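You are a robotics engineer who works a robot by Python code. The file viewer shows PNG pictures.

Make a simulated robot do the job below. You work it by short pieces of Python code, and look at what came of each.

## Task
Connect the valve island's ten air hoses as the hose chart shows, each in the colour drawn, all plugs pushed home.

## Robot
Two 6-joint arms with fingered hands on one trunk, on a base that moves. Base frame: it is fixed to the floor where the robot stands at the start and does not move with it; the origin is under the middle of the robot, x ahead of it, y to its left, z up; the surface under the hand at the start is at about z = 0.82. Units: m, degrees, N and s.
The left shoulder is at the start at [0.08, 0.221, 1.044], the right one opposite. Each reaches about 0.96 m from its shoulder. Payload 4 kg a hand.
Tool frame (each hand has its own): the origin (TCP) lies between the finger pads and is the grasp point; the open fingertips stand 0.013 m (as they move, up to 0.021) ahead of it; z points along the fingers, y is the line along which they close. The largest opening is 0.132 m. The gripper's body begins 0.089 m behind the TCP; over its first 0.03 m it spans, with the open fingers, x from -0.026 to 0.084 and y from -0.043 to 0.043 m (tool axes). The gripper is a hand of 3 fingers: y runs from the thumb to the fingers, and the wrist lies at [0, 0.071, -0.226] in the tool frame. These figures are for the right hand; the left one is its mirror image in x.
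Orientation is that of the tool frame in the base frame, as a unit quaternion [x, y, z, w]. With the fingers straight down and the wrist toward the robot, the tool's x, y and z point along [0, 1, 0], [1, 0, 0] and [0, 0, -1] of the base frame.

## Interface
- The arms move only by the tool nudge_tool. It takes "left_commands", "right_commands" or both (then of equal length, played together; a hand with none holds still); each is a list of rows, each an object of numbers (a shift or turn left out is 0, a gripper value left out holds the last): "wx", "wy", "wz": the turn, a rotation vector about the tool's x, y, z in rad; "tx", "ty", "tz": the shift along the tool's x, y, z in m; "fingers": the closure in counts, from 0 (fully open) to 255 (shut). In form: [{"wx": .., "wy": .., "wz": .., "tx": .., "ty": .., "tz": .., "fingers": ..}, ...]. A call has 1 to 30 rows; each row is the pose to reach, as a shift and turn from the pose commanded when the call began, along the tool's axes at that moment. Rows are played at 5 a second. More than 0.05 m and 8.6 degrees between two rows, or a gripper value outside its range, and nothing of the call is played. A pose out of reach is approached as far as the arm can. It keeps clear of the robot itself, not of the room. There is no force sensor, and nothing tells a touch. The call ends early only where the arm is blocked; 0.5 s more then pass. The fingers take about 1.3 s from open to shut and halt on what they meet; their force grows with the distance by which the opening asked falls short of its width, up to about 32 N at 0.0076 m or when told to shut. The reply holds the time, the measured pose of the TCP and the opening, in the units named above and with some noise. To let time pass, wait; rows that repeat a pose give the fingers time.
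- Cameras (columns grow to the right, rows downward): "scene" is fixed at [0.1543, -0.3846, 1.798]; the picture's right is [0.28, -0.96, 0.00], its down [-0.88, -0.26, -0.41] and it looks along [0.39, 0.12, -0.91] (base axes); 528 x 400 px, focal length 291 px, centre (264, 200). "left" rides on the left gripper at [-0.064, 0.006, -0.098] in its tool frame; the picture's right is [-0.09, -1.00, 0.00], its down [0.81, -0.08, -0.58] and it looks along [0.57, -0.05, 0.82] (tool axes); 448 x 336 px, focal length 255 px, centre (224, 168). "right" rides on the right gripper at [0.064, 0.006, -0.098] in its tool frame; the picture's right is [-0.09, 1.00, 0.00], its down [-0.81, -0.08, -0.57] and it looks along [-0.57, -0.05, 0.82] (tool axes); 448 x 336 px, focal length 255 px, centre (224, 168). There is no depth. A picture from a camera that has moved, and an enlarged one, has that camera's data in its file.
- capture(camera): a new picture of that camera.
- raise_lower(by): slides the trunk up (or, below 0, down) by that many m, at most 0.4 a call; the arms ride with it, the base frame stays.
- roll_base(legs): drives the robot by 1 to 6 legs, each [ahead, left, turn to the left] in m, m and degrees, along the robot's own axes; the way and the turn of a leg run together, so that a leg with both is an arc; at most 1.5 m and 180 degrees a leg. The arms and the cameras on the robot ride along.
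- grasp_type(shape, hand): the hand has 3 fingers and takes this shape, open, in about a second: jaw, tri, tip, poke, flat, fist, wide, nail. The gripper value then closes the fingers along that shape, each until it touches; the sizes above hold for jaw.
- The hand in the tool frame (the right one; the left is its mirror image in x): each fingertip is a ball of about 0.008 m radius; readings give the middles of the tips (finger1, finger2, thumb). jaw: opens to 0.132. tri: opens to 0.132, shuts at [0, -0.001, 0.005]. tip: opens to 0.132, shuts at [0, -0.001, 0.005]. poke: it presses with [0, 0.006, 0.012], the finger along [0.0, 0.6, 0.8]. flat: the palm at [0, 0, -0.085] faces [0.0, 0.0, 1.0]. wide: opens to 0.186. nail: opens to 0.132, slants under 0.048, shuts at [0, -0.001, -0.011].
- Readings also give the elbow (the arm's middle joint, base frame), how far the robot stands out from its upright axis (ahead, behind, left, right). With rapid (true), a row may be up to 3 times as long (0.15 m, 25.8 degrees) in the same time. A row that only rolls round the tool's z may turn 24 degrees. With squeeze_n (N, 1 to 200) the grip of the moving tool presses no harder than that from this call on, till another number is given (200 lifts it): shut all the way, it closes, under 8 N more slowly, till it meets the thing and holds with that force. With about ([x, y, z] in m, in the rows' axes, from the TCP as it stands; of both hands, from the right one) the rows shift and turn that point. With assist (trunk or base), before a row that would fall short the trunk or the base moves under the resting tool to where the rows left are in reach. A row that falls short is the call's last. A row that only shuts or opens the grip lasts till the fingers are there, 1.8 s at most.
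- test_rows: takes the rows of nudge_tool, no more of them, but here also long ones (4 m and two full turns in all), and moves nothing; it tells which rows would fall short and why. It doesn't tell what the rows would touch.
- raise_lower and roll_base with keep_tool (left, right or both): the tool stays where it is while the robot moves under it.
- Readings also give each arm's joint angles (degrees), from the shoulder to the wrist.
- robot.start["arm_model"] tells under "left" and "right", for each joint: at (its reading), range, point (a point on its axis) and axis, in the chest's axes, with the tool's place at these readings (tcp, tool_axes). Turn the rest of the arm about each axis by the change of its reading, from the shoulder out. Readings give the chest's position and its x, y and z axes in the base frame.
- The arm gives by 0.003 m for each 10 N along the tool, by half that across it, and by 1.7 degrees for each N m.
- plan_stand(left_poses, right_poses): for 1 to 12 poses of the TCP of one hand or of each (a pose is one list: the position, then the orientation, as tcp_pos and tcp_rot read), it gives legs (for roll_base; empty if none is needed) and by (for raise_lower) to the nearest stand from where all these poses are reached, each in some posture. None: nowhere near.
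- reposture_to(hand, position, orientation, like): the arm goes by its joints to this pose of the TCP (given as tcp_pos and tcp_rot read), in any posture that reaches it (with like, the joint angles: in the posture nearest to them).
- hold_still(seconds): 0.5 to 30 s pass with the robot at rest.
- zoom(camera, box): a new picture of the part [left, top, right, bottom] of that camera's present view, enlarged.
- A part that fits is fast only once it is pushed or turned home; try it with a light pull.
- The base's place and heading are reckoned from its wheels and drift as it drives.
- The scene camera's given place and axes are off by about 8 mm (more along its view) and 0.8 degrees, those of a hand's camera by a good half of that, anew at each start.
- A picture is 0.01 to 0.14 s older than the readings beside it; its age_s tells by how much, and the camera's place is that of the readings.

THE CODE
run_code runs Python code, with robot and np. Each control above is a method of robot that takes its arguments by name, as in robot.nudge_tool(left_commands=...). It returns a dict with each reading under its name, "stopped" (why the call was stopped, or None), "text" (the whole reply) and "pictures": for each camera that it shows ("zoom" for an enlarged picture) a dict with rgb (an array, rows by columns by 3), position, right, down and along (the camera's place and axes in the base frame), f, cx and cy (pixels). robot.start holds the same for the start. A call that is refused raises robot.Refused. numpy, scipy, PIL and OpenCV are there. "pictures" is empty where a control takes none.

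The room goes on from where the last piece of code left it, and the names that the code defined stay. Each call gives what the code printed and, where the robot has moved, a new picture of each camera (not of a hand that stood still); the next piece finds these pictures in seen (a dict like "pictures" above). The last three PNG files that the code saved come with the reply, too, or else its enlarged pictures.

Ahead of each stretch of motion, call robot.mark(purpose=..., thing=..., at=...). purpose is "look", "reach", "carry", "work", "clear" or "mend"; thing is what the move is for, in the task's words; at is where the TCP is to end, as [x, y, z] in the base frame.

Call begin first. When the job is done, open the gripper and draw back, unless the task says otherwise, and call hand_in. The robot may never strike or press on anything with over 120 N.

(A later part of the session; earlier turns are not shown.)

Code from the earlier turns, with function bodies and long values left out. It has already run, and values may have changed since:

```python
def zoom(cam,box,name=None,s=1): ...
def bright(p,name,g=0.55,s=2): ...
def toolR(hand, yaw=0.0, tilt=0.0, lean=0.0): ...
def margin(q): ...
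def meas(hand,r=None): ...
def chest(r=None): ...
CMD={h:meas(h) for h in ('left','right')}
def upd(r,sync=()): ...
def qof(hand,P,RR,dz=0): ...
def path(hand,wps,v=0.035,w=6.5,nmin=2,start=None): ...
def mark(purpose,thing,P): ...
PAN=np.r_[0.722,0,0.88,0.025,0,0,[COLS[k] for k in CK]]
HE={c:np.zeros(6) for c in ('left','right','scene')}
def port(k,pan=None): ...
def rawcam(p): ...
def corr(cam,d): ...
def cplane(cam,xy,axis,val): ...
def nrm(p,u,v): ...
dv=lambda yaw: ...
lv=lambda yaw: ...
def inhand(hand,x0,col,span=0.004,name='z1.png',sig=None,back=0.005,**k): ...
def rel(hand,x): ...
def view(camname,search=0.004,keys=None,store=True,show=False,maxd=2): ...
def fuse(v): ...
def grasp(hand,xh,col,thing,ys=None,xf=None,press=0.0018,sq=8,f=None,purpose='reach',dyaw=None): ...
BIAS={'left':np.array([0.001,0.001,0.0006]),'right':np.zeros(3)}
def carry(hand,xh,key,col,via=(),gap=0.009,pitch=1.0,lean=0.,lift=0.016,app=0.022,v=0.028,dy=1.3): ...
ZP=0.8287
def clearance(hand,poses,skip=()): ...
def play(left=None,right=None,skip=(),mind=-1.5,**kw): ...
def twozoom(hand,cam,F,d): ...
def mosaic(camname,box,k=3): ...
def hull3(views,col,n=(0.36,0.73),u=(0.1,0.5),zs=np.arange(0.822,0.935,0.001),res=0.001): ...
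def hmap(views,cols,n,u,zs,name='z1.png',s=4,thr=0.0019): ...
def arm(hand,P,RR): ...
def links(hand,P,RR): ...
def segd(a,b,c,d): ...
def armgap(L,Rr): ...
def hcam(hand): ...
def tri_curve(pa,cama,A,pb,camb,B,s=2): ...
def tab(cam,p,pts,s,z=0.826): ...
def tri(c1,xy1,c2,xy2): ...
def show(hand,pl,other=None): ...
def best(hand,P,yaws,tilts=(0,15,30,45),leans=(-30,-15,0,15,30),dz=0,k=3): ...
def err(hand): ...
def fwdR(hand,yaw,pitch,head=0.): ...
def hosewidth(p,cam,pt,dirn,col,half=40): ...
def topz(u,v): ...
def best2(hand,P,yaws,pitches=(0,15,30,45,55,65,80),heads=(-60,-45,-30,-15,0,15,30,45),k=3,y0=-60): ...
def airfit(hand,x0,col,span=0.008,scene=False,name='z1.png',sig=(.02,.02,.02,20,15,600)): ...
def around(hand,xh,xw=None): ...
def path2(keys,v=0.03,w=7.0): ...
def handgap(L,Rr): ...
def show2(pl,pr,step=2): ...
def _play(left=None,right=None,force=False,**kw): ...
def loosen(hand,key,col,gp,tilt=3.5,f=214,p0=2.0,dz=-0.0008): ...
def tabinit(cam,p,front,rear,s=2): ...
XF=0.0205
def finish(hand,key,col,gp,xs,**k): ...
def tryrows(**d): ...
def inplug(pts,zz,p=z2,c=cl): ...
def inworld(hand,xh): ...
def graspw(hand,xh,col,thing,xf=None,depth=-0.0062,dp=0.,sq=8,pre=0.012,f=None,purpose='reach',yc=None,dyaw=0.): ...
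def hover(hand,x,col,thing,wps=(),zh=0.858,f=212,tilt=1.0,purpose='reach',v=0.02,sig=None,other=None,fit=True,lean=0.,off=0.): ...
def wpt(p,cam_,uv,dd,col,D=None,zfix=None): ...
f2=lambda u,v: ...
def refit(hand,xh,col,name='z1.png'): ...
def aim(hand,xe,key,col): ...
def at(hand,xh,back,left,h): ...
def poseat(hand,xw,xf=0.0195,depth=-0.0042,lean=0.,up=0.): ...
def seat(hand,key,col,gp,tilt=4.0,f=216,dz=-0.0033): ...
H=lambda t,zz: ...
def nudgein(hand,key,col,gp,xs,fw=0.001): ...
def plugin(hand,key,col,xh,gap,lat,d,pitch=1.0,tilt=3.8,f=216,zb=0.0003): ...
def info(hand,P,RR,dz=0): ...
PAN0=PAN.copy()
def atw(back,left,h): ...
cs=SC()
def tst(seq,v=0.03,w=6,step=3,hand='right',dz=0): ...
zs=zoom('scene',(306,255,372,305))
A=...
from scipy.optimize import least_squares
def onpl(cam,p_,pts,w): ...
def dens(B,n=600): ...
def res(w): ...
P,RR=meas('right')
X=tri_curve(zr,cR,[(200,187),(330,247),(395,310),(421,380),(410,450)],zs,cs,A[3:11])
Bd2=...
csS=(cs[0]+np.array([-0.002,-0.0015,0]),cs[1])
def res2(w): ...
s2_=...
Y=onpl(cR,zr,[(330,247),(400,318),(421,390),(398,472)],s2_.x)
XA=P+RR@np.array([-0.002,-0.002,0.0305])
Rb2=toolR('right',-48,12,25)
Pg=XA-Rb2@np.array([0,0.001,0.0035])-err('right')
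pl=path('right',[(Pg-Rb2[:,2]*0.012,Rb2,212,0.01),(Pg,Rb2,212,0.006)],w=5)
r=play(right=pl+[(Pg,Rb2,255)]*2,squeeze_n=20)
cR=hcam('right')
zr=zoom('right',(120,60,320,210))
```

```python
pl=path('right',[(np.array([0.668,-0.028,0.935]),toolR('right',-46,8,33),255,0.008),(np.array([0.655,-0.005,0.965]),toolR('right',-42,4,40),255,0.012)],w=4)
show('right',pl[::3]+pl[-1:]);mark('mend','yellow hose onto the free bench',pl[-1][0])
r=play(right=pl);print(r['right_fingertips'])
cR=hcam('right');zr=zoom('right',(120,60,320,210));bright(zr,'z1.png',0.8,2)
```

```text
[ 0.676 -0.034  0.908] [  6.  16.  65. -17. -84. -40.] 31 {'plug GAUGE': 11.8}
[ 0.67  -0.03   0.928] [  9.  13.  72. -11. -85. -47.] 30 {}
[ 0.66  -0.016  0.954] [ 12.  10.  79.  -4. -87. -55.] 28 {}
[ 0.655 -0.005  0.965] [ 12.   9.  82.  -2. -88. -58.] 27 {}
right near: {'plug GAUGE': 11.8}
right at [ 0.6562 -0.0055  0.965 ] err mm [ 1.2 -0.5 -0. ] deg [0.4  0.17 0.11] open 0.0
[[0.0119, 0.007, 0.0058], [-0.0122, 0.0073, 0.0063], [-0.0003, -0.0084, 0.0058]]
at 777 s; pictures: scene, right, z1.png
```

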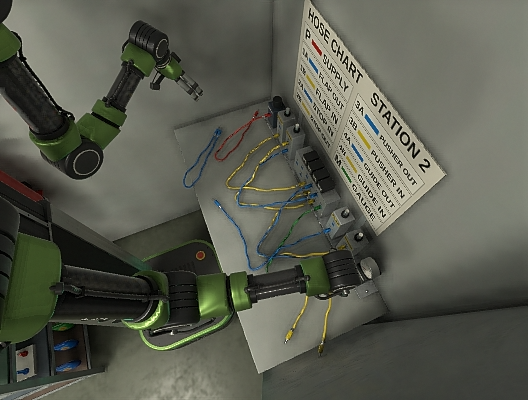

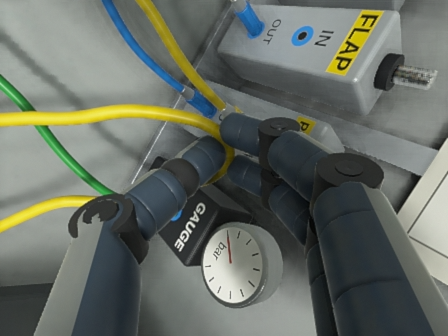

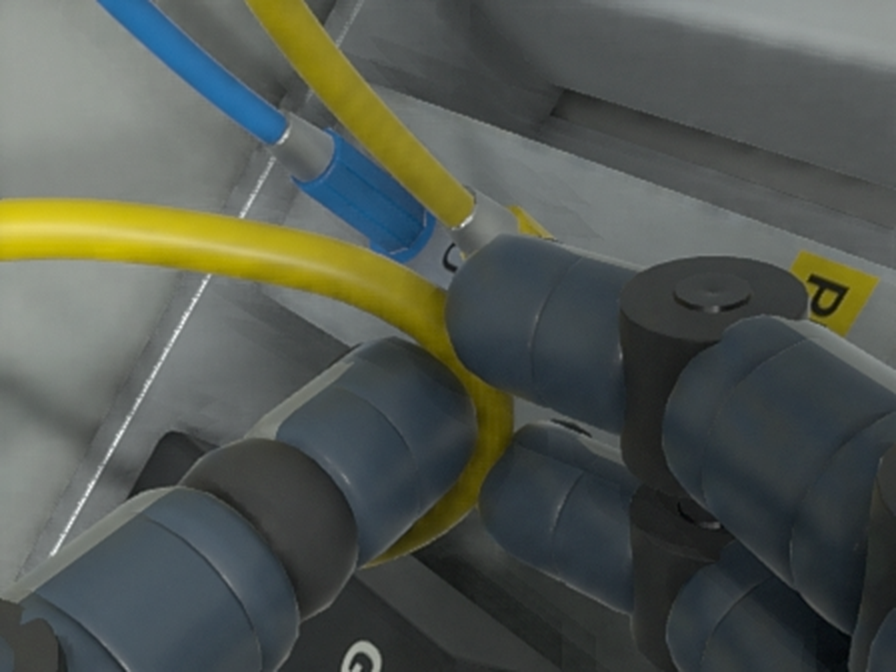

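```python
pl=tst([((0.645,0.085,1.0),-22,2,45,0.018),((0.585,0.145,1.015),0,0,46,0.018)],w=4,step=4)
mark('mend','yellow hose onto the free bench',[0.41,0.135,0.86])
r=play(right=pl);print(r['right_fingertips'])
p=robot.capture(camera='scene')['pictures']['scene']
zt=zoom('scene',(220,220,406,361));bright(zt,'z2.png',0.7,2)
```

```text
[0.655 0.003 0.968] (26, [11.0, 9.0, 82.0, -1.0, -89.0, -59.0], 'elbow', [0.25, 0.01, 1.21], 'wrist', [0.58, -0.06, 1.19])
[0.649 0.067 0.994] (23, [7.0, 9.0, 85.0, 3.0, -92.0, -68.0], 'elbow', [0.25, 0.02, 1.22], 'wrist', [0.59, -0.02, 1.21])
[0.626 0.116 1.009] (20, [3.0, 10.0, 87.0, 5.0, -95.0, -80.0], 'elbow', [0.26, 0.03, 1.22], 'wrist', [0.6, 0.01, 1.22])
[0.585 0.145 1.015] (17, [-0.0, 8.0, 90.0, 6.0, -98.0, -89.0], 'elbow', [0.24, 0.03, 1.21], 'wrist', [0.58, 0.03, 1.22])
[0.585 0.145 1.015] (17, [-0.0, 8.0, 90.0, 6.0, -98.0, -89.0], 'elbow', [0.24, 0.03, 1.21], 'wrist', [0.58, 0.03, 1.22])
13 every row is in reach
right at [0.5873 0.1438 1.0147] err mm [ 2.3 -1.2 -0.3] deg [ 0.16 -0.03  0.03] open 0.0
[[0.0119, 0.007, 0.0058], [-0.0122, 0.0073, 0.0063], [-0.0003, -0.0076, 0.0049]]
at 781 s; pictures: scene, right, z2.png
```

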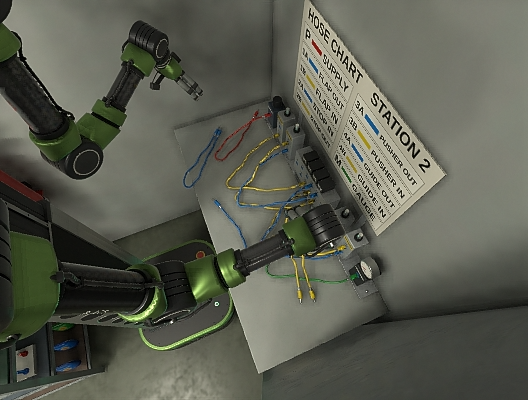

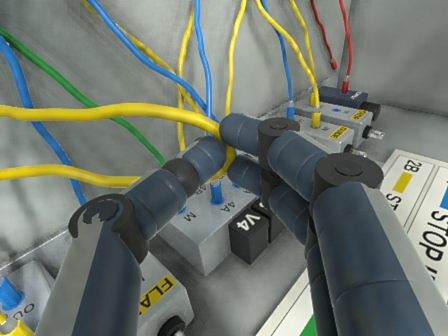

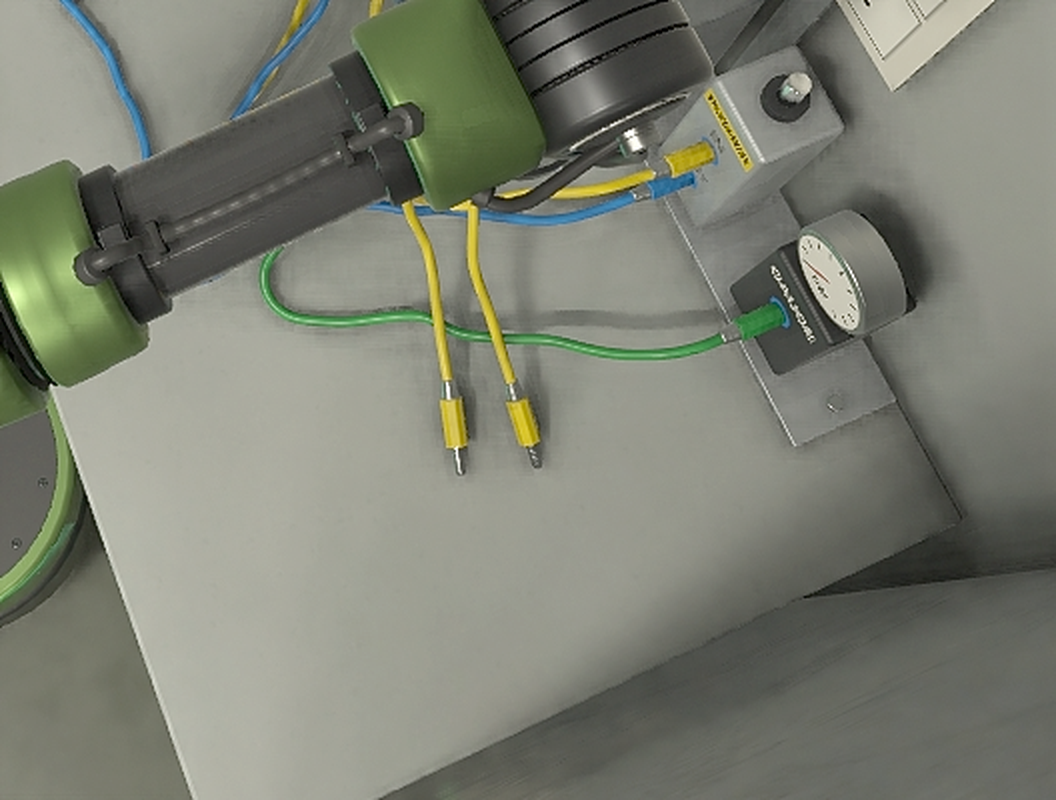

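```python
pl=tst([((0.50,0.150,0.975),16,0,38,0.018),((0.435,0.152,0.90),28,0,24,0.016),((0.413,0.152,0.852),31,0,12,0.01)],w=4,step=3)
if tryrows(right=pl).startswith('every'):
    r=play(right=pl);print(r['right_fingertips'])
    p=robot.capture(camera='scene')['pictures']['scene']
    zt=zoom('scene',(200,200,386,341));bright(zt,'z2.png',0.7,2)
```

```text
[0.578 0.145 1.013] (17, [-1.0, 7.0, 91.0, 6.0, -98.0, -90.0], 'elbow', [0.24, 0.03, 1.21], 'wrist', [0.58, 0.03, 1.22])
[0.531 0.148 0.994] (18, [-4.0, 1.0, 96.0, 1.0, -97.0, -96.0], 'elbow', [0.2, 0.03, 1.2], 'wrist', [0.55, 0.05, 1.21])
[0.491 0.15  0.968] (21, [-7.0, -3.0, 98.0, -4.0, -94.0, -100.0], 'elbow', [0.17, 0.03, 1.2], 'wrist', [0.51, 0.08, 1.19])
[0.457 0.152 0.932] (27, [-13.0, -8.0, 97.0, -10.0, -88.0, -100.0], 'elbow', [0.14, 0.03, 1.2], 'wrist', [0.48, 0.1, 1.16])
[0.433 0.152 0.897] (33, [-19.0, -10.0, 95.0, -17.0, -82.0, -97.0], 'elbow', [0.13, 0.02, 1.2], 'wrist', [0.44, 0.13, 1.13])
[0.419 0.152 0.87 ] (36, [-25.0, -12.0, 92.0, -24.0, -79.0, -90.0], 'elbow', [0.12, 0.01, 1.2], 'wrist', [0.42, 0.15, 1.11])
[0.413 0.152 0.852] (37, [-30.0, -12.0, 88.0, -29.0, -78.0, -85.0], 'elbow', [0.12, 0.01, 1.2], 'wrist', [0.4, 0.17, 1.09])
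[0.413 0.152 0.852] (37, [-30.0, -12.0, 88.0, -29.0, -78.0, -85.0], 'elbow', [0.12, 0.01, 1.2], 'wrist', [0.4, 0.17, 1.09])
19 every row is in reach
right at [0.4132 0.1506 0.852 ] err mm [ 0.2 -1.4  0. ] deg [-0.09 -0.07  0.09] open 0.0
[[0.0119, 0.007, 0.0058], [-0.0122, 0.0073, 0.0063], [-0.0003, -0.0076, 0.0049]]
at 785 s; pictures: scene, right, z2.png
```

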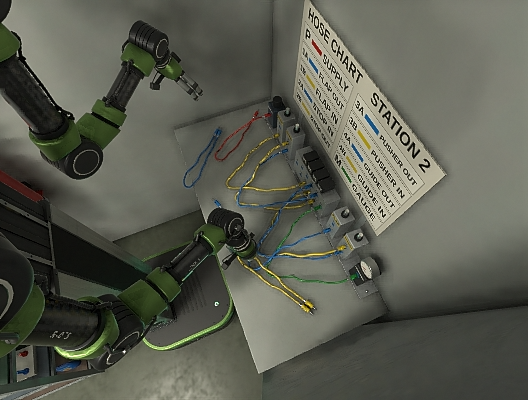

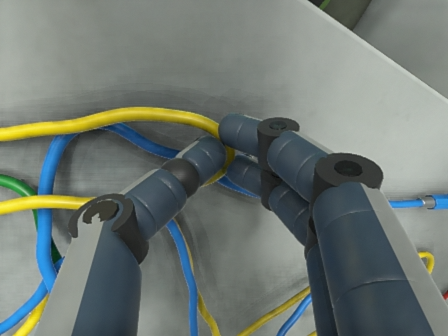

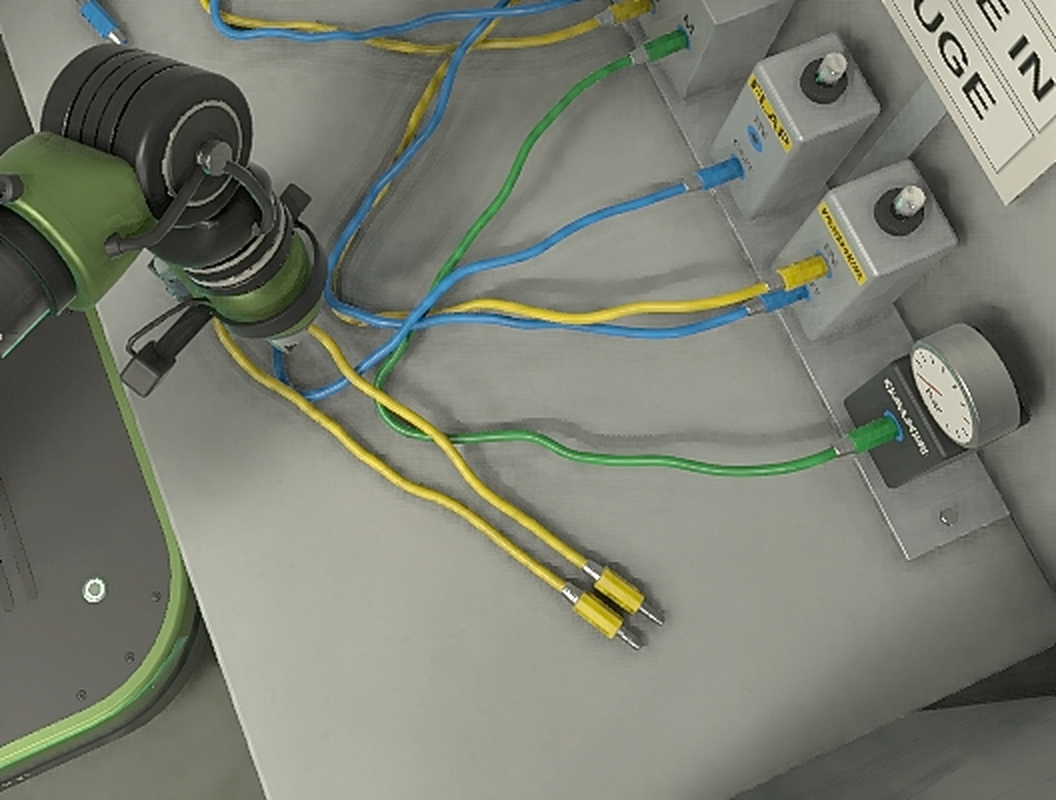

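```python
a=cplane(csS,nrm(zt,641/2,604/2),2,ZP);b=cplane(csS,nrm(zt,601/2,575/2),2,ZP);xA=np.r_[a,np.degrees(np.arctan2(*(a-b)[[1,0]])),0,0]
a2=cplane(csS,nrm(zt,618/2,630/2),2,ZP);print(xA,(a2-a)@lv(xA[3]))
c0=chest()[0][2]
for zc in (1.578,1.50,1.45,1.40,1.36,1.33):
    dz=zc-c0
    print(zc,'pick',[(lambda i:i and i[:2])(info('right',np.r_[a[:2]-0.02*dv(xA[3])[:2],0.835],toolR('right',y,1,0),dz)) for y in (-60,)],
      '1B',[(lambda i:i and i[:2])(info('right',np.array([0.70,0.334,0.872]),toolR('right',2,t,0),dz)) for t in (0,4)],
      'FLAP IN',(lambda i:i and i[:2])(info('right',np.array([0.67,0.103,0.922]),toolR('right',2,1,0),dz)))
```

```text
[  0.5621  -0.095    0.8287 -58.8142   0.       0.    ] -0.01895207267792589
1.578 pick [(19, [9.0, 21.0, 43.0, -25.0, -96.0, -34.0])] 1B [None, None] FLAP IN (27, [-16.0, 27.0, 50.0, -39.0, -88.0, -71.0])
1.5 pick [(3, [9.0, 14.0, 67.0, -26.0, -112.0, -42.0])] 1B [None, None] FLAP IN (15, [-16.0, 24.0, 68.0, -39.0, -100.0, -80.0])
1.45 pick [(-5, [9.0, 13.0, 78.0, -29.0, -120.0, -47.0])] 1B [None, None] FLAP IN (9, [-16.0, 24.0, 77.0, -41.0, -106.0, -86.0])
1.4 pick [(-13, [9.0, 13.0, 87.0, -31.0, -128.0, -52.0])] 1B [None, (16, [-35.0, 51.0, 28.0, -35.0, -99.0, -55.0])] FLAP IN (3, [-16.0, 25.0, 83.0, -42.0, -112.0, -91.0])
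1.36 pick [(-18, [9.0, 13.0, 92.0, -34.0, -133.0, -56.0])] 1B [(9, [-35.0, 53.0, 32.0, -34.0, -106.0, -61.0]), (8, [-35.0, 48.0, 41.0, -36.0, -107.0, -61.0])] FLAP IN (-1, [-16.0, 27.0, 88.0, -44.0, -116.0, -96.0])
1.33 pick [(-22, [9.0, 14.0, 96.0, -37.0, -137.0, -60.0])] 1B [(4, [-35.0, 51.0, 40.0, -36.0, -111.0, -65.0]), (3, [-35.0, 48.0, 47.0, -38.0, -112.0, -64.0])] FLAP IN (-4, [-16.0, 28.0, 90.0, -46.0, -119.0, -99.0])
at 785 s; pictures: none, as the robot has not moved
```

```python
print([(zc,(lambda i:i and i[:2])(info('left',np.array([0.71,0.335,0.872]),toolR('left',-2,t,0),zc-c0))) for zc in (1.52,1.505,1.49) for t in (0,4)])
P0,R0=CMD['right'];mark('clear','yellow hose bight',P0+[0,0,0.04])
g=xA[:3]-XF*dv(xA[3]);hv=np.r_[g[:2],0.858+0.073]+0.007*lv(xA[3])
pl=[(P0-[0,0,0.004],R0,225),(P0-[0,0,0.006],R0,205)]
pl+=path('right',[(P0-R0[:,2]*0.035,R0,205,0.012),(np.array([0.48,0.04,0.935]),toolR('right',-15,2,8),212,0.035),(hv,toolR('right',-57,1,4),212,0.03)],start=pl[-1][:2])
pl=[(a_,b_,min(f_,225) if i<2 else min(f_,212)) for i,(a_,b_,f_) in enumerate(pl)]
show('right',pl[::4]+pl[-1:]);t=tryrows(right=pl);print(t)
if t.startswith('every'):
    r=play(right=pl)
    p=robot.capture(camera='scene')['pictures']['scene']
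    zt=zoom('scene',(200,200,386,341));bright(zt,'z2.png',0.7,2)
```

```text
[(1.52, None), (1.52, (25, [-21.0, 41.0, 27.0, -39.0, -82.0, -59.0])), (1.505, (20, [-21.0, 45.0, 22.0, -38.0, -84.0, -61.0])), (1.505, (29, [-21.0, 38.0, 35.0, -39.0, -86.0, -62.0])), (1.49, (26, [-21.0, 41.0, 32.0, -38.0, -89.0, -65.0])), (1.49, (26, [-21.0, 36.0, 41.0, -39.0, -89.0, -65.0]))]
[0.413 0.152 0.848] [-30. -12.  88. -29. -77. -85.] 38 {}
[0.415 0.149 0.873] [-29. -13.  93. -28. -80. -87.] 35 {}
[0.432 0.12  0.911] [-23. -13.  99. -29. -91. -80.] 24 {}
[0.474 0.05  0.934] [ -10.   -8.   99.  -30. -100.  -71.] 15 {}
[ 0.517 -0.016  0.934] [   1.    1.   89.  -29. -108.  -59.] 7 {}
[ 0.557 -0.074  0.931] [   9.   12.   75.  -26. -112.  -46.] 3 {}
[ 0.557 -0.074  0.931] [   9.   12.   75.  -26. -112.  -46.] 3 {}
every row is in reach
right fingertips at the last pose, as now bent (base frame): [[0.304, -0.472, 0.924], [0.297, -0.495, 0.924], [0.287, -0.479, 0.924]]
right at [ 0.5585 -0.0735  0.9306] err mm [ 1.1  0.4 -0.4] deg [0.06 0.04 0.22] open 0.022
at 790 s; pictures: scene, right, z2.png
```

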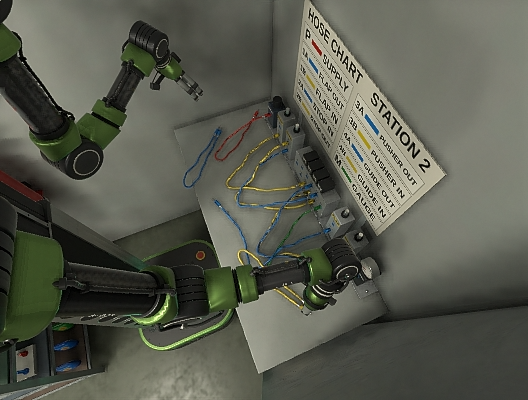

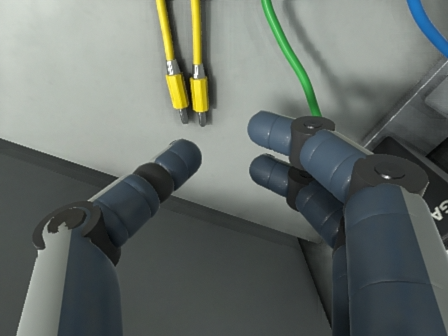

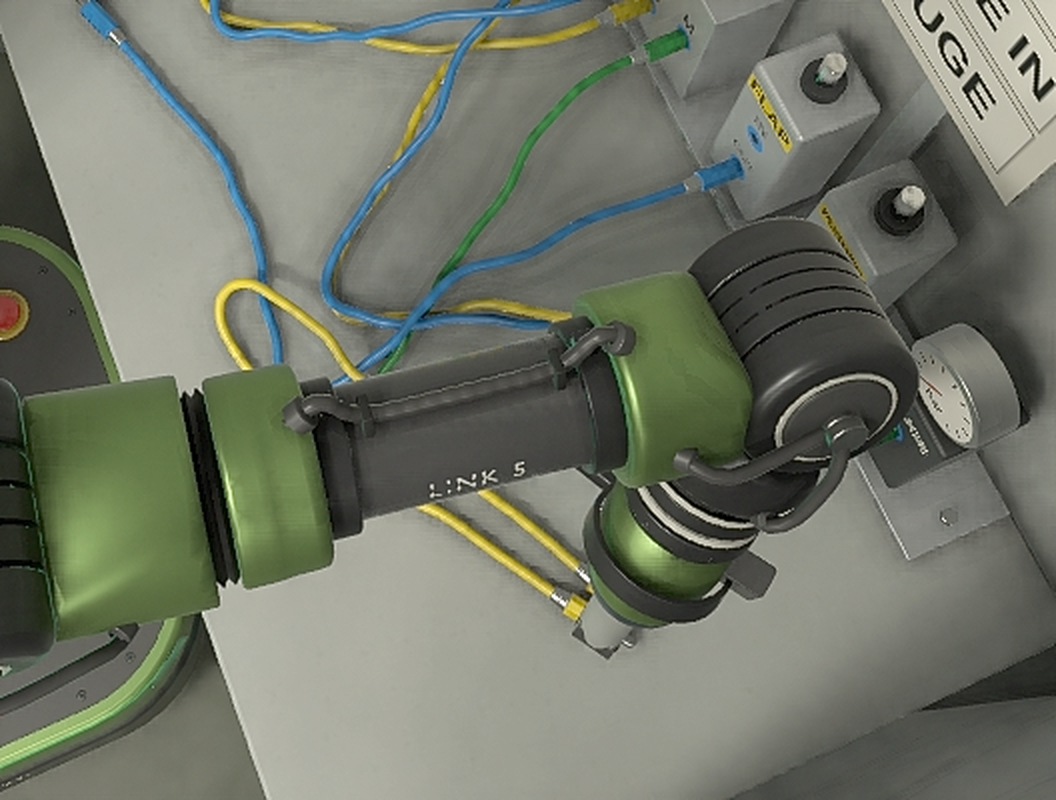

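```python
mark('reach','yellow hose plug',CMD['right'][0]-[0,0,0.074])
r=robot.raise_lower(by=-0.074);upd(r,('left','right'));print(chest()[0],meas('right')[0],meas('left')[0])
p5=robot.capture(camera='right')['pictures']['right'];bright(p5,'r.png',0.8,2);c5=corr(rawcam(p5),HE['right'])
```

```text
[0.0772 0.2514 1.5035] [ 0.5585 -0.0724  0.858 ] [0.4631 0.6498 1.0027]
at 791 s; pictures: scene, right, left, r.png
```

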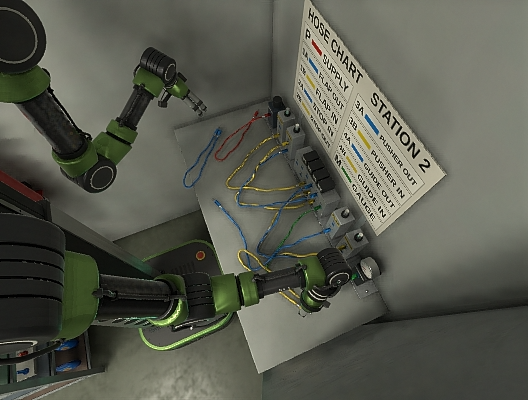

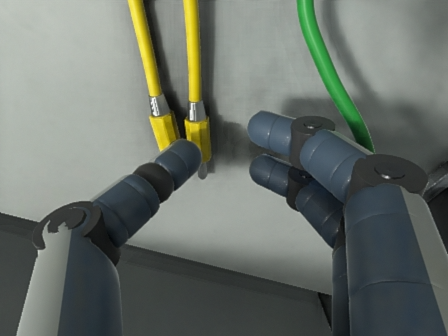

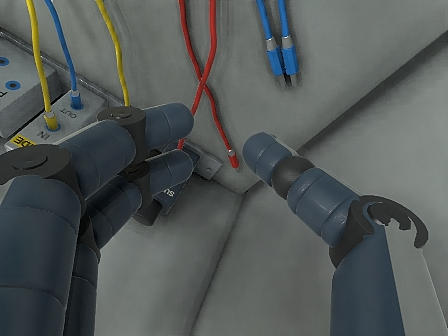

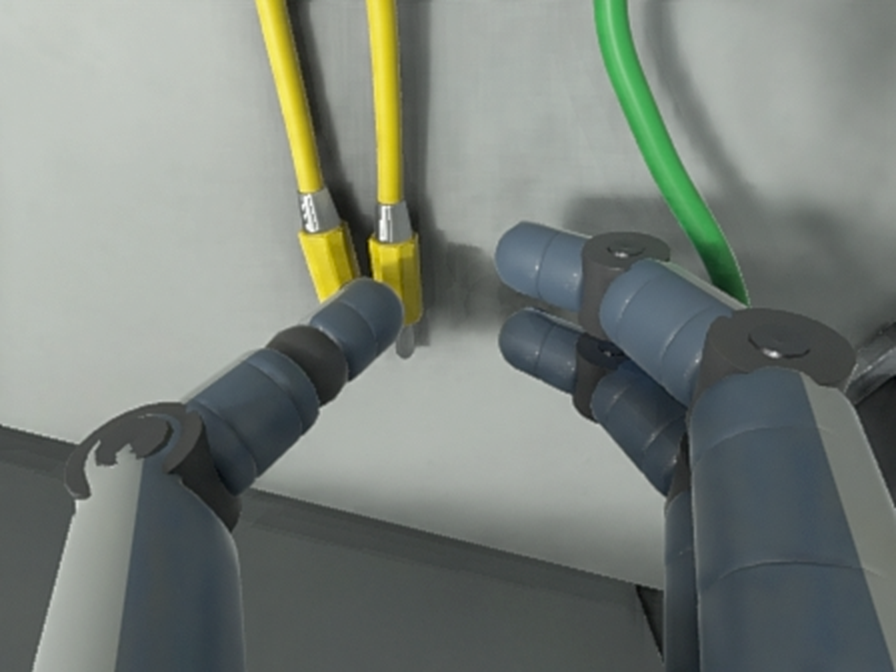

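```python
a=cplane(c5,nrm(p5,401/2,317/2),2,ZP);b=cplane(c5,nrm(p5,394/2,243/2),2,ZP);b2=cplane(c5,nrm(p5,324/2,232/2),2,ZP);a2=cplane(c5,nrm(p5,342/2,298/2),2,ZP)
x0=np.r_[a,np.degrees(np.arctan2(*(a-b)[[1,0]])),0,0];print(x0,(b2-b)@lv(x0[3]),(b2-b)@dv(x0[3]),(a2-a)@lv(x0[3]))
xh=inhand('right',rel('right',x0),'yellow',span=0.002,dyaw=6,sig=[.004,.003,.002,10,2,600],back=0.012)
xw=inworld('right',xh);print(xh,xw,err('right'))
print([info('right',np.r_[xw[:2]-0.02*dv(xw[3])[:2],z_],toolR('right',y,1,0))[:2] for y in (-58,-61) for z_ in (0.835,0.85)])
```

```text
[  0.5571  -0.0956   0.8287 -60.554    0.       0.    ] -0.0178761047283206 -0.0042209824413681875 -0.01618975872268425
plug [ 0.0158 -0.0159 -0.0288] yaw -3.7 pitch -2.1 roll 11 n [96, 40, 24] med res 0.22 score 0.65
[ 0.0158 -0.0159 -0.0288 -3.6685 -2.1362 10.9072] [  0.5558  -0.0937   0.8284 -60.2927  -1.4554  10.9072] [0. 0. 0.]
[(4, [8.0, 13.0, 69.0, -27.0, -111.0, -43.0]), (1, [8.0, 12.0, 72.0, -28.0, -114.0, -45.0]), (3, [9.0, 14.0, 68.0, -26.0, -112.0, -41.0]), (0, [9.0, 13.0, 71.0, -26.0, -115.0, -42.0])]
at 791 s; pictures: z1.png
```

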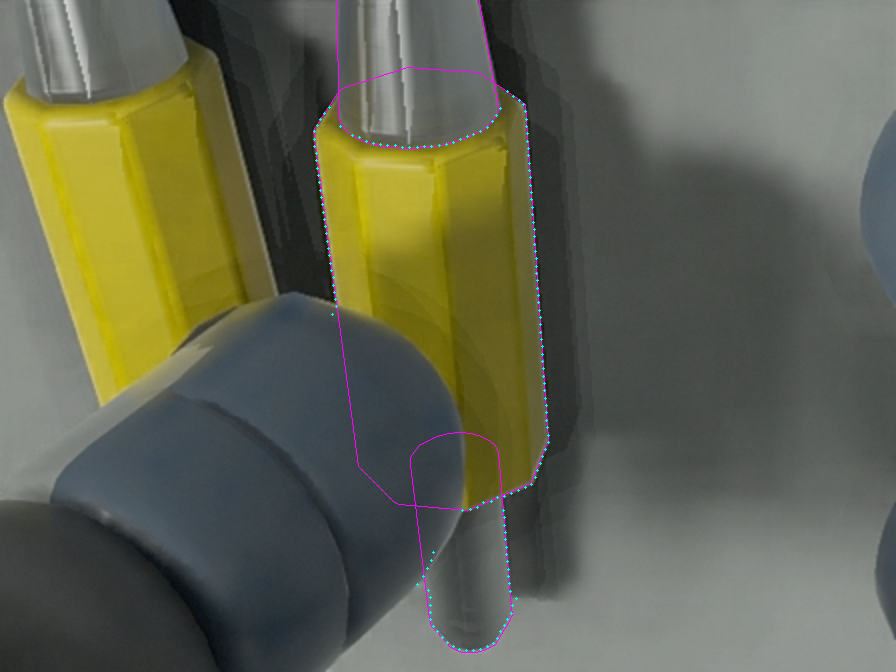

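```python
e=np.array([0.0,0.0,0.0]);Rg=toolR('right',-58,0.5,0.5)
wps=[(atw(0.042,0.009,0.021),toolR('right',-57,1,3),213,0.01),(atw(0.043,0.008,0.0100),Rg,213,0.006),(atw(0.036,0.0,0.009),Rg,213,0.006),(atw(0.0215,0.0005,0.008),Rg,213,0.007)]
pl=path('right',wps);print(min(margin(qof('right',P_,R_)) for P_,R_,f_ in pl))
mark('reach','yellow hose plug',pl[-1][0])
r=play(right=pl);print(r['right_fingertips'])
xh=inhand('right',[0.0215,-0.0005,-0.008,-2,-1,xh[5]],'yellow',span=0.004,dyaw=10,sig=[.01,.01,.002,10,2,600])
```

```text
1.39036710070215
right at [ 0.5469 -0.0751  0.8354] err mm [ 1.3 -0.4 -1. ] deg [ 0.22 -0.23 -0.12] open 0.0221
[[0.0123, 0.019, 0.0047], [-0.0122, 0.0196, 0.0053], [-0.0002, -0.0205, 0.0039]]
plug [ 0.0214 -0.0013 -0.0077] yaw -2.2 pitch -1.8 roll 15 n [128, 40, 27] med res 0.28 score 0.82
at 794 s; pictures: scene, right, z1.png
```

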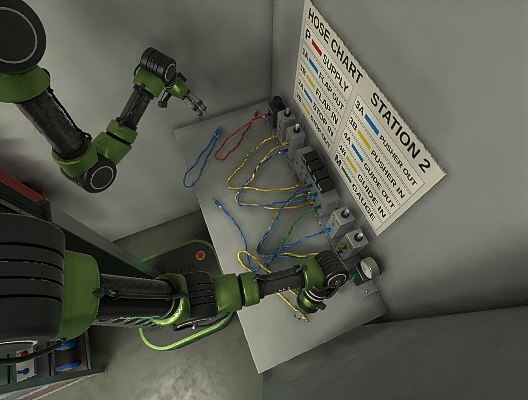

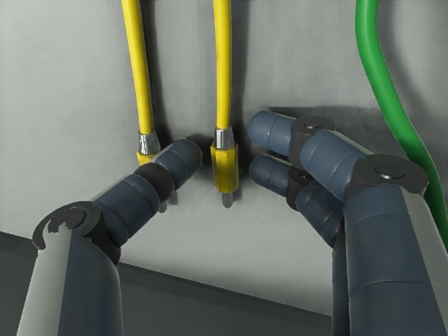

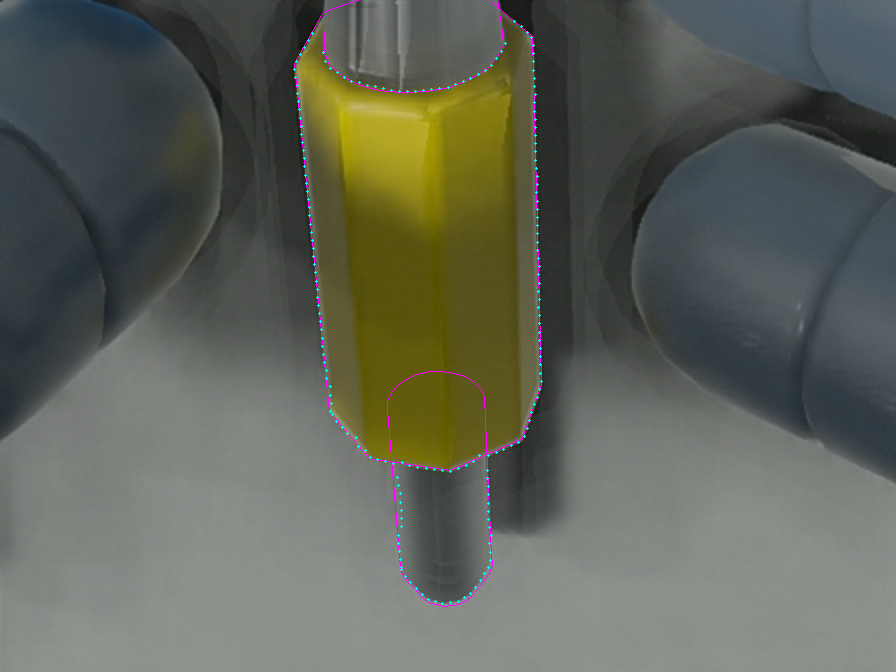

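```python
xh=grasp('right',xh,'yellow','yellow hose plug',ys=[(0.0,-0.0007)],xf=0.021,dyaw=0.)
```

```text
right at [ 0.5452 -0.0764  0.834 ] err mm [-0.1 -1.1  0.3] deg [-0.12 -0.1  -0.22] open 0.0063
[[0.0113, 0.0105, 0.0046], [-0.0124, 0.011, 0.0057], [0.0001, -0.0125, 0.0038]]
plug [ 0.0216 -0.0018 -0.0072] yaw -2.7 pitch -1.9 roll 15 n [91, 40, 23] med res 0.34 score 0.77
at 796 s; pictures: scene, right, z1.png
```

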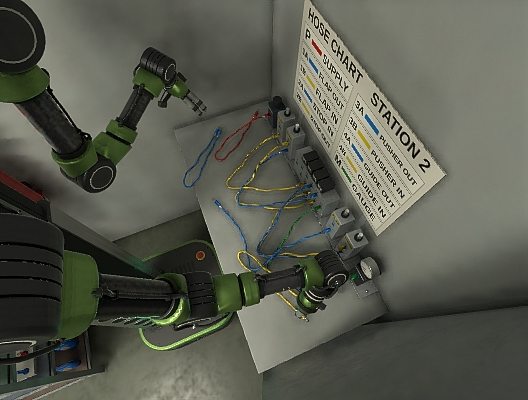

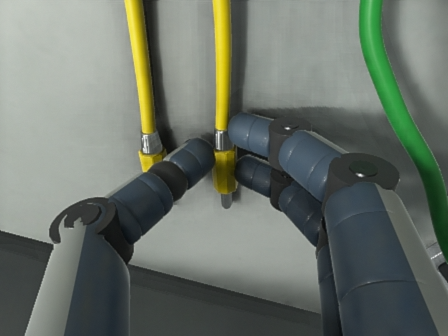

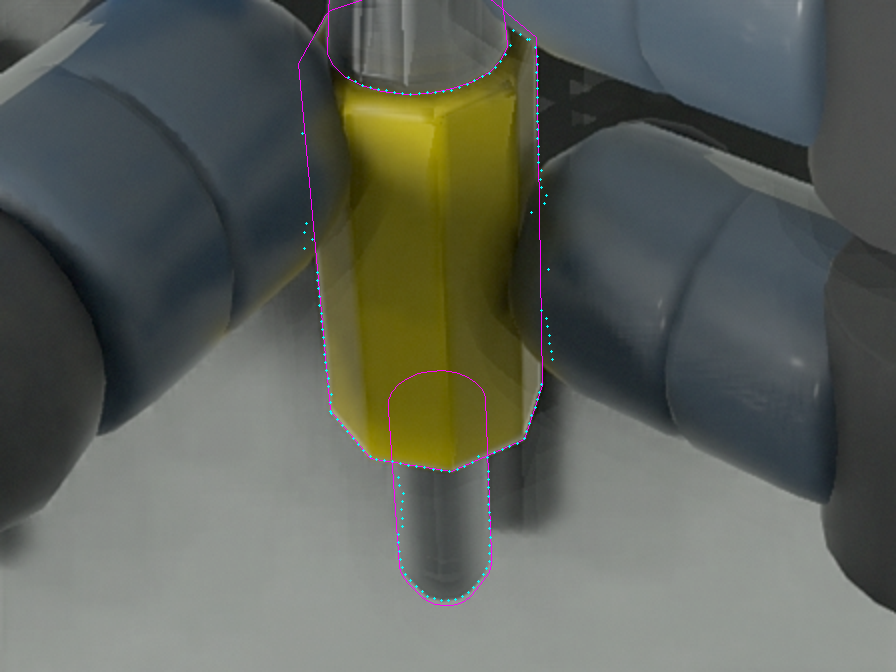

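```python
seq=[((0.547,-0.074,0.850),-57,6,3,0.007),((0.575,-0.04,0.905),-48,20,8,0.016),((0.62,0.03,0.94),-28,26,5,0.022),((0.648,0.14,0.942),-2,26,0,0.024),((0.638,0.26,0.94),22,26,0,0.024),((0.622,0.355,0.905),36,20,0,0.018)]
pl=tst(seq,w=5,step=3);print(clearance('right',pl),min(margin(qof('right',P_,R_)) for P_,R_,f_ in pl),armgap(CMD['left'],pl[-1]))
print(info('right',np.array([0.625,0.385,0.845]),toolR('right',38,8,0)),info('right',np.array([0.625,0.385,0.845]),toolR('right',38,12,4)))
```

```text
[ 0.545 -0.075  0.836] (4, [8.0, 12.0, 70.0, -27.0, -111.0, -43.0], 'elbow', [0.27, 0.01, 1.15], 'wrist', [0.6, -0.03, 1.06])
[ 0.549 -0.072  0.858] (5, [6.0, 7.0, 80.0, -30.0, -110.0, -42.0], 'elbow', [0.24, 0.02, 1.14], 'wrist', [0.58, -0.01, 1.09])
[ 0.569 -0.047  0.897] (6, [-1.0, 3.0, 91.0, -34.0, -109.0, -40.0], 'elbow', [0.21, 0.03, 1.13], 'wrist', [0.56, 0.03, 1.12])
[ 0.601 -0.005  0.929] (9, [-8.0, 4.0, 94.0, -39.0, -106.0, -44.0], 'elbow', [0.22, 0.04, 1.13], 'wrist', [0.56, 0.09, 1.14])
[0.628 0.051 0.941] (13, [-16.0, 6.0, 92.0, -44.0, -102.0, -49.0], 'elbow', [0.23, 0.05, 1.14], 'wrist', [0.56, 0.14, 1.15])
[0.646 0.112 0.942] (19, [-22.0, 8.0, 89.0, -46.0, -96.0, -56.0], 'elbow', [0.24, 0.06, 1.14], 'wrist', [0.56, 0.19, 1.15])
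[0.646 0.181 0.942] (24, [-29.0, 9.0, 88.0, -46.0, -91.0, -61.0], 'elbow', [0.24, 0.08, 1.14], 'wrist', [0.54, 0.24, 1.14])
[0.639 0.252 0.94 ] (30, [-35.0, 10.0, 86.0, -45.0, -85.0, -66.0], 'elbow', [0.24, 0.09, 1.14], 'wrist', [0.52, 0.28, 1.14])
[0.631 0.307 0.93 ] (32, [-39.0, 14.0, 80.0, -44.0, -83.0, -69.0], 'elbow', [0.25, 0.11, 1.15], 'wrist', [0.52, 0.33, 1.14])
[0.623 0.35  0.909] (36, [-43.0, 18.0, 71.0, -43.0, -79.0, -71.0], 'elbow', [0.27, 0.13, 1.16], 'wrist', [0.52, 0.36, 1.12])
[0.622 0.355 0.905] (37, [-43.0, 19.0, 70.0, -43.0, -78.0, -71.0], 'elbow', [0.27, 0.14, 1.16], 'wrist', [0.52, 0.37, 1.12])
29 every row is in reach
{} 4.097763367883118 0.30679448061438236
(28, [-44.0, 38.0, 30.0, -43.0, -71.0, -65.0], 'elbow', [0.34, 0.21, 1.23], 'wrist', [0.56, 0.42, 1.07]) (39, [-43.0, 32.0, 41.0, -39.0, -70.0, -68.0], 'elbow', [0.32, 0.19, 1.21], 'wrist', [0.55, 0.4, 1.07])
at 796 s; pictures: scene
```

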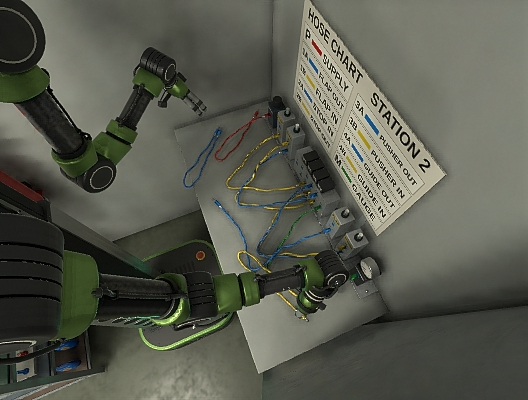

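```python
mark('carry','yellow hose plug toward 1B',[0.625,0.385,0.845])
r=play(right=pl);print(r['right_fingertips'],r['right_gripper_width'])
p=robot.capture(camera='scene')['pictures']['scene'];bright(p,'sc.png',0.7,2)
try: xh=refit('right',xh,'yellow')
except Exception as e_: print(e_)
```

```text
right at [0.6251 0.3539 0.9026] err mm [ 3.1 -1.1 -2.4] deg [ 0.15  0.16 -0.14] open 0.0074
[[0.0113, 0.0105, 0.0046], [-0.0124, 0.011, 0.0057], [0.0001, -0.0125, 0.0038]] 0.0074
plug [ 0.0214 -0.0017 -0.0073] yaw -2.3 pitch -3.2 roll 11 n [87, 37, 24] med res 0.44 score None
at 803 s; pictures: scene, right, sc.png, z1.png
```

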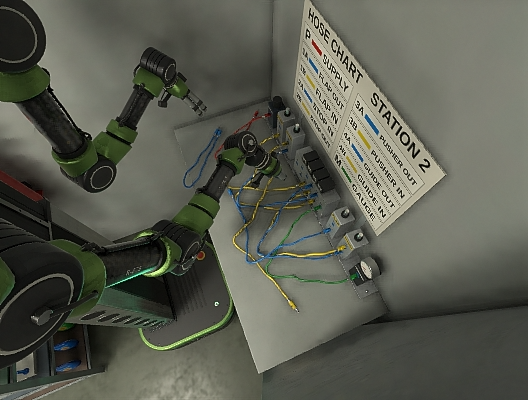

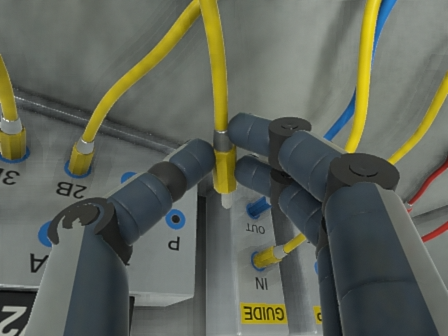

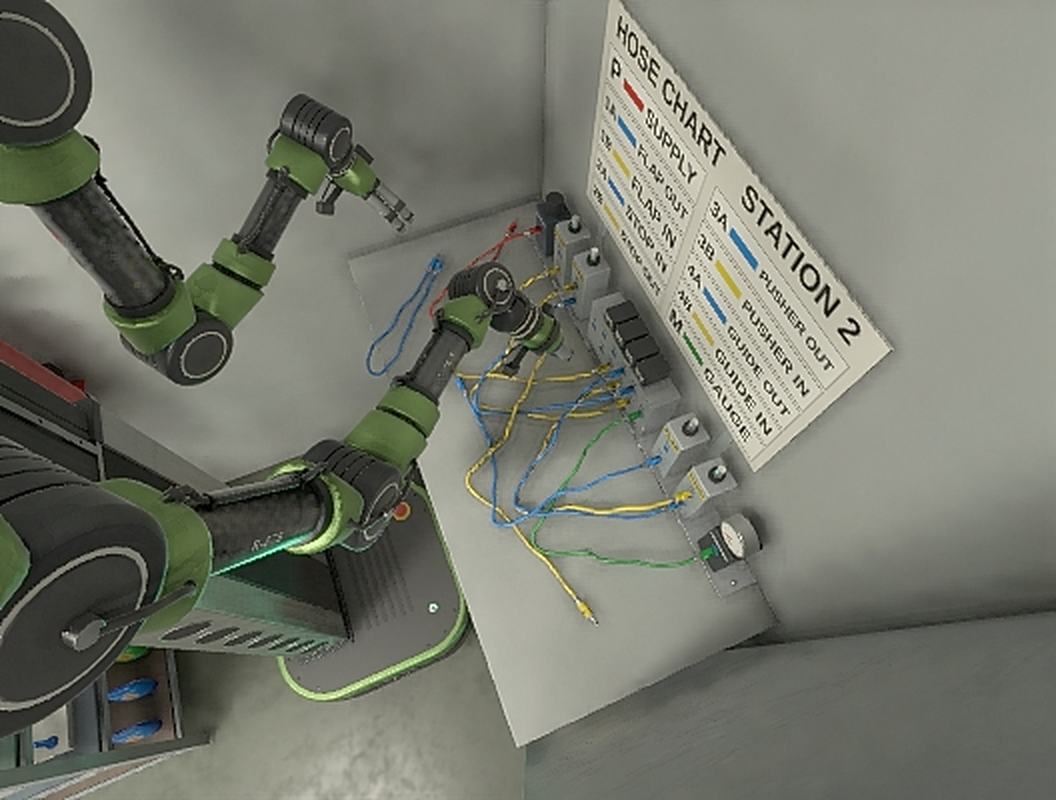

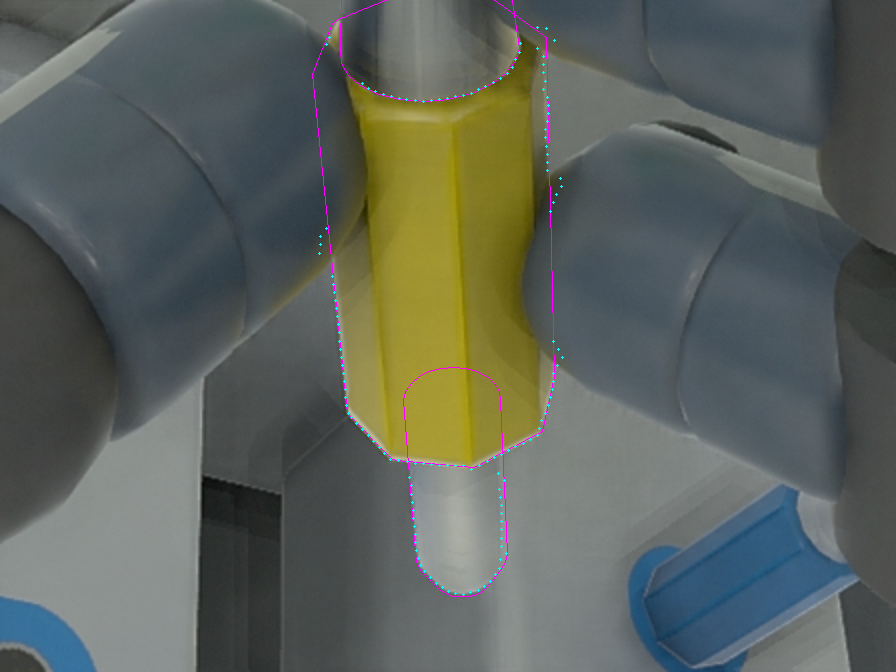

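```python
c0=chest()[0][2]
for zc in (1.41,1.395,1.38,1.365):
    print(zc,[(lambda i:i and (i[0],i[1][2],i[1][4]))(info('right',np.array(P_),toolR('right',y,t,0),zc-c0)) for P_,y,t in [((0.68,0.333,0.874),2.3,5),((0.698,0.333,0.874),2.3,3.5),((0.709,0.333,0.872),2.5,3.8),((0.69,0.333,0.90),2.5,4),((0.625,0.354,0.903),36,20)]])
zt=zoom('scene',(205,170,385,306));bright(zt,'z2.png',0.7,2)
vr=view('right',0.008,show=True,store=False);fuse(vr)
```

```text
1.41 [(11, 41.0, -104.0), (17, 26.0, -98.0), None, (9, 41.0, -106.0), (25, 86.0, -90.0)]
1.395 [(9, 45.0, -106.0), (13, 32.0, -102.0), (18, 23.0, -97.0), (7, 45.0, -108.0), (23, 88.0, -92.0)]
1.38 [(6, 48.0, -109.0), (10, 37.0, -105.0), (13, 31.0, -102.0), (4, 48.0, -111.0), (22, 90.0, -93.0)]
1.365 [(4, 51.0, -111.0), (8, 41.0, -107.0), (10, 36.0, -105.0), (2, 51.0, -113.0), (20, 91.0, -95.0)]
right {'P': [-2.46, -0.96, 8.554, 106], 'GUIDE OUT': [-1.33, -0.97, 8.622, 76]}
at 803 s; pictures: z2.png
```

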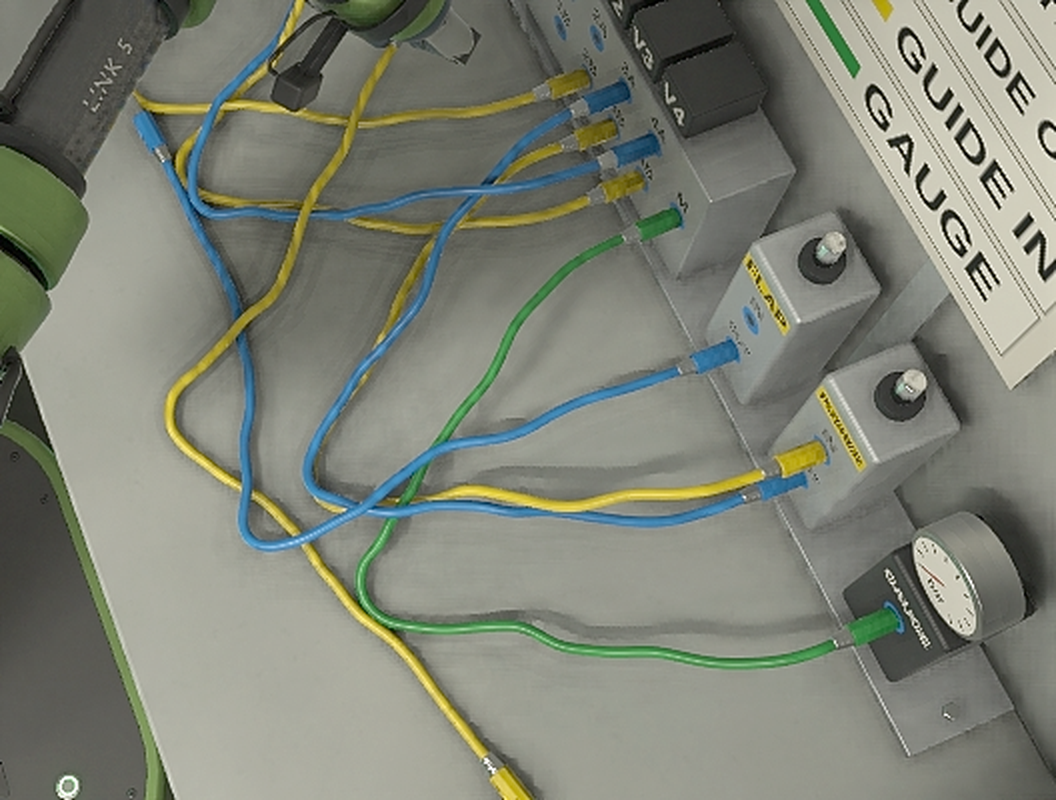

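```python
PAN[:]=PAN0;PAN[0]-=0.0018;PAN[1]-=0.002;PAN[6:]-=0.0023
print(PAN0[:2],PAN[:2],port('1B'))
mark('carry','yellow hose plug to 1B',CMD['right'][0])
r=robot.raise_lower(by=-0.121,keep_tool='right');upd(r,('left','right'));print(chest()[0],meas('right')[0],meas('left')[0],r['right_fingertips'])
xh=refit('right',xh,'yellow')
vr=view('right',0.008,show=True,store=False)
```

```text
[ 0.725  -0.0131] [ 0.7232 -0.0151] [0.7245 0.3325 0.867 ]
[0.0779 0.253  1.3828] [0.6236 0.3533 0.9035] [0.4609 0.6526 0.8811] [[0.0113, 0.0105, 0.0046], [-0.0124, 0.011, 0.0057], [0.0001, -0.0125, 0.0038]]
plug [ 0.0214 -0.0017 -0.0073] yaw -2.3 pitch -3.2 roll 11 n [87, 37, 23] med res 0.41 score None
right {'P': [-1.22, -1.83, 8.473, 105], 'GUIDE OUT': [-0.74, -1.82, 8.564, 79]}
at 805 s; pictures: scene, left, z1.png
```

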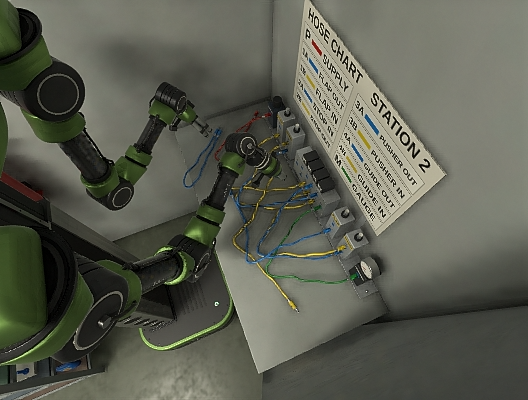

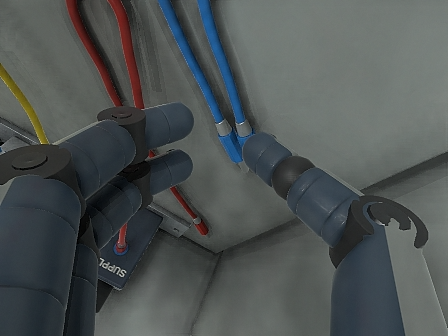

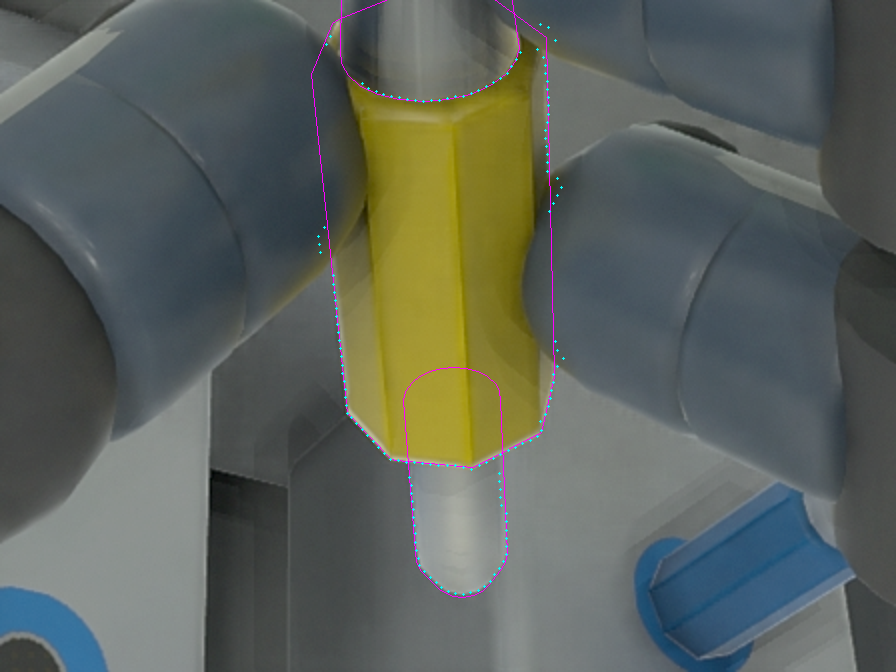

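```python
BIAS['right']=np.zeros(3);BIAS['left']=np.zeros(3)
xh,gap,lat,d=carry('right',xh,'1B','yellow',via=[((0.645,0.342,0.887),toolR('right',14,11,0))],dy=0,v=0.014,app=0.012,lift=0,pitch=2,gap=0.010)
print(err('right'))
```

```text
right near: {'plug 2B': 4.9}
right at [0.6792 0.3354 0.8728] err mm [2.5 1.4 0.5] deg [-0.16 -0.3   0.08] open 0.0074
[[0.0113, 0.0105, 0.0046], [-0.0124, 0.011, 0.0057], [0.0003, -0.013, 0.0027]]
plug [ 0.0211 -0.0014 -0.0072] yaw -1.8 pitch -4.0 roll 10 n [76, 36, 23] med res 0.32 score None
right {'P': [-1.28, 0.12, 8.417, 99], 'GUIDE OUT': [-1.63, 0.25, 8.472, 81], '1A': [-0.84, -0.2, 8.426, 120], '1B': [-0.72, 0.41, 8.426, 103], '2A': [-0.32, -0.24, 8.414, 96]}
1B tip gap 8.5 mm, off u 2.30 z 2.15, yaw 0.5 pitch 1.5; body gap 24.2 | hand-cmd [1.8 1.9 1.7]
[0.0025 0.0014 0.0005]
at 807 s; pictures: scene, right, z1.png
```

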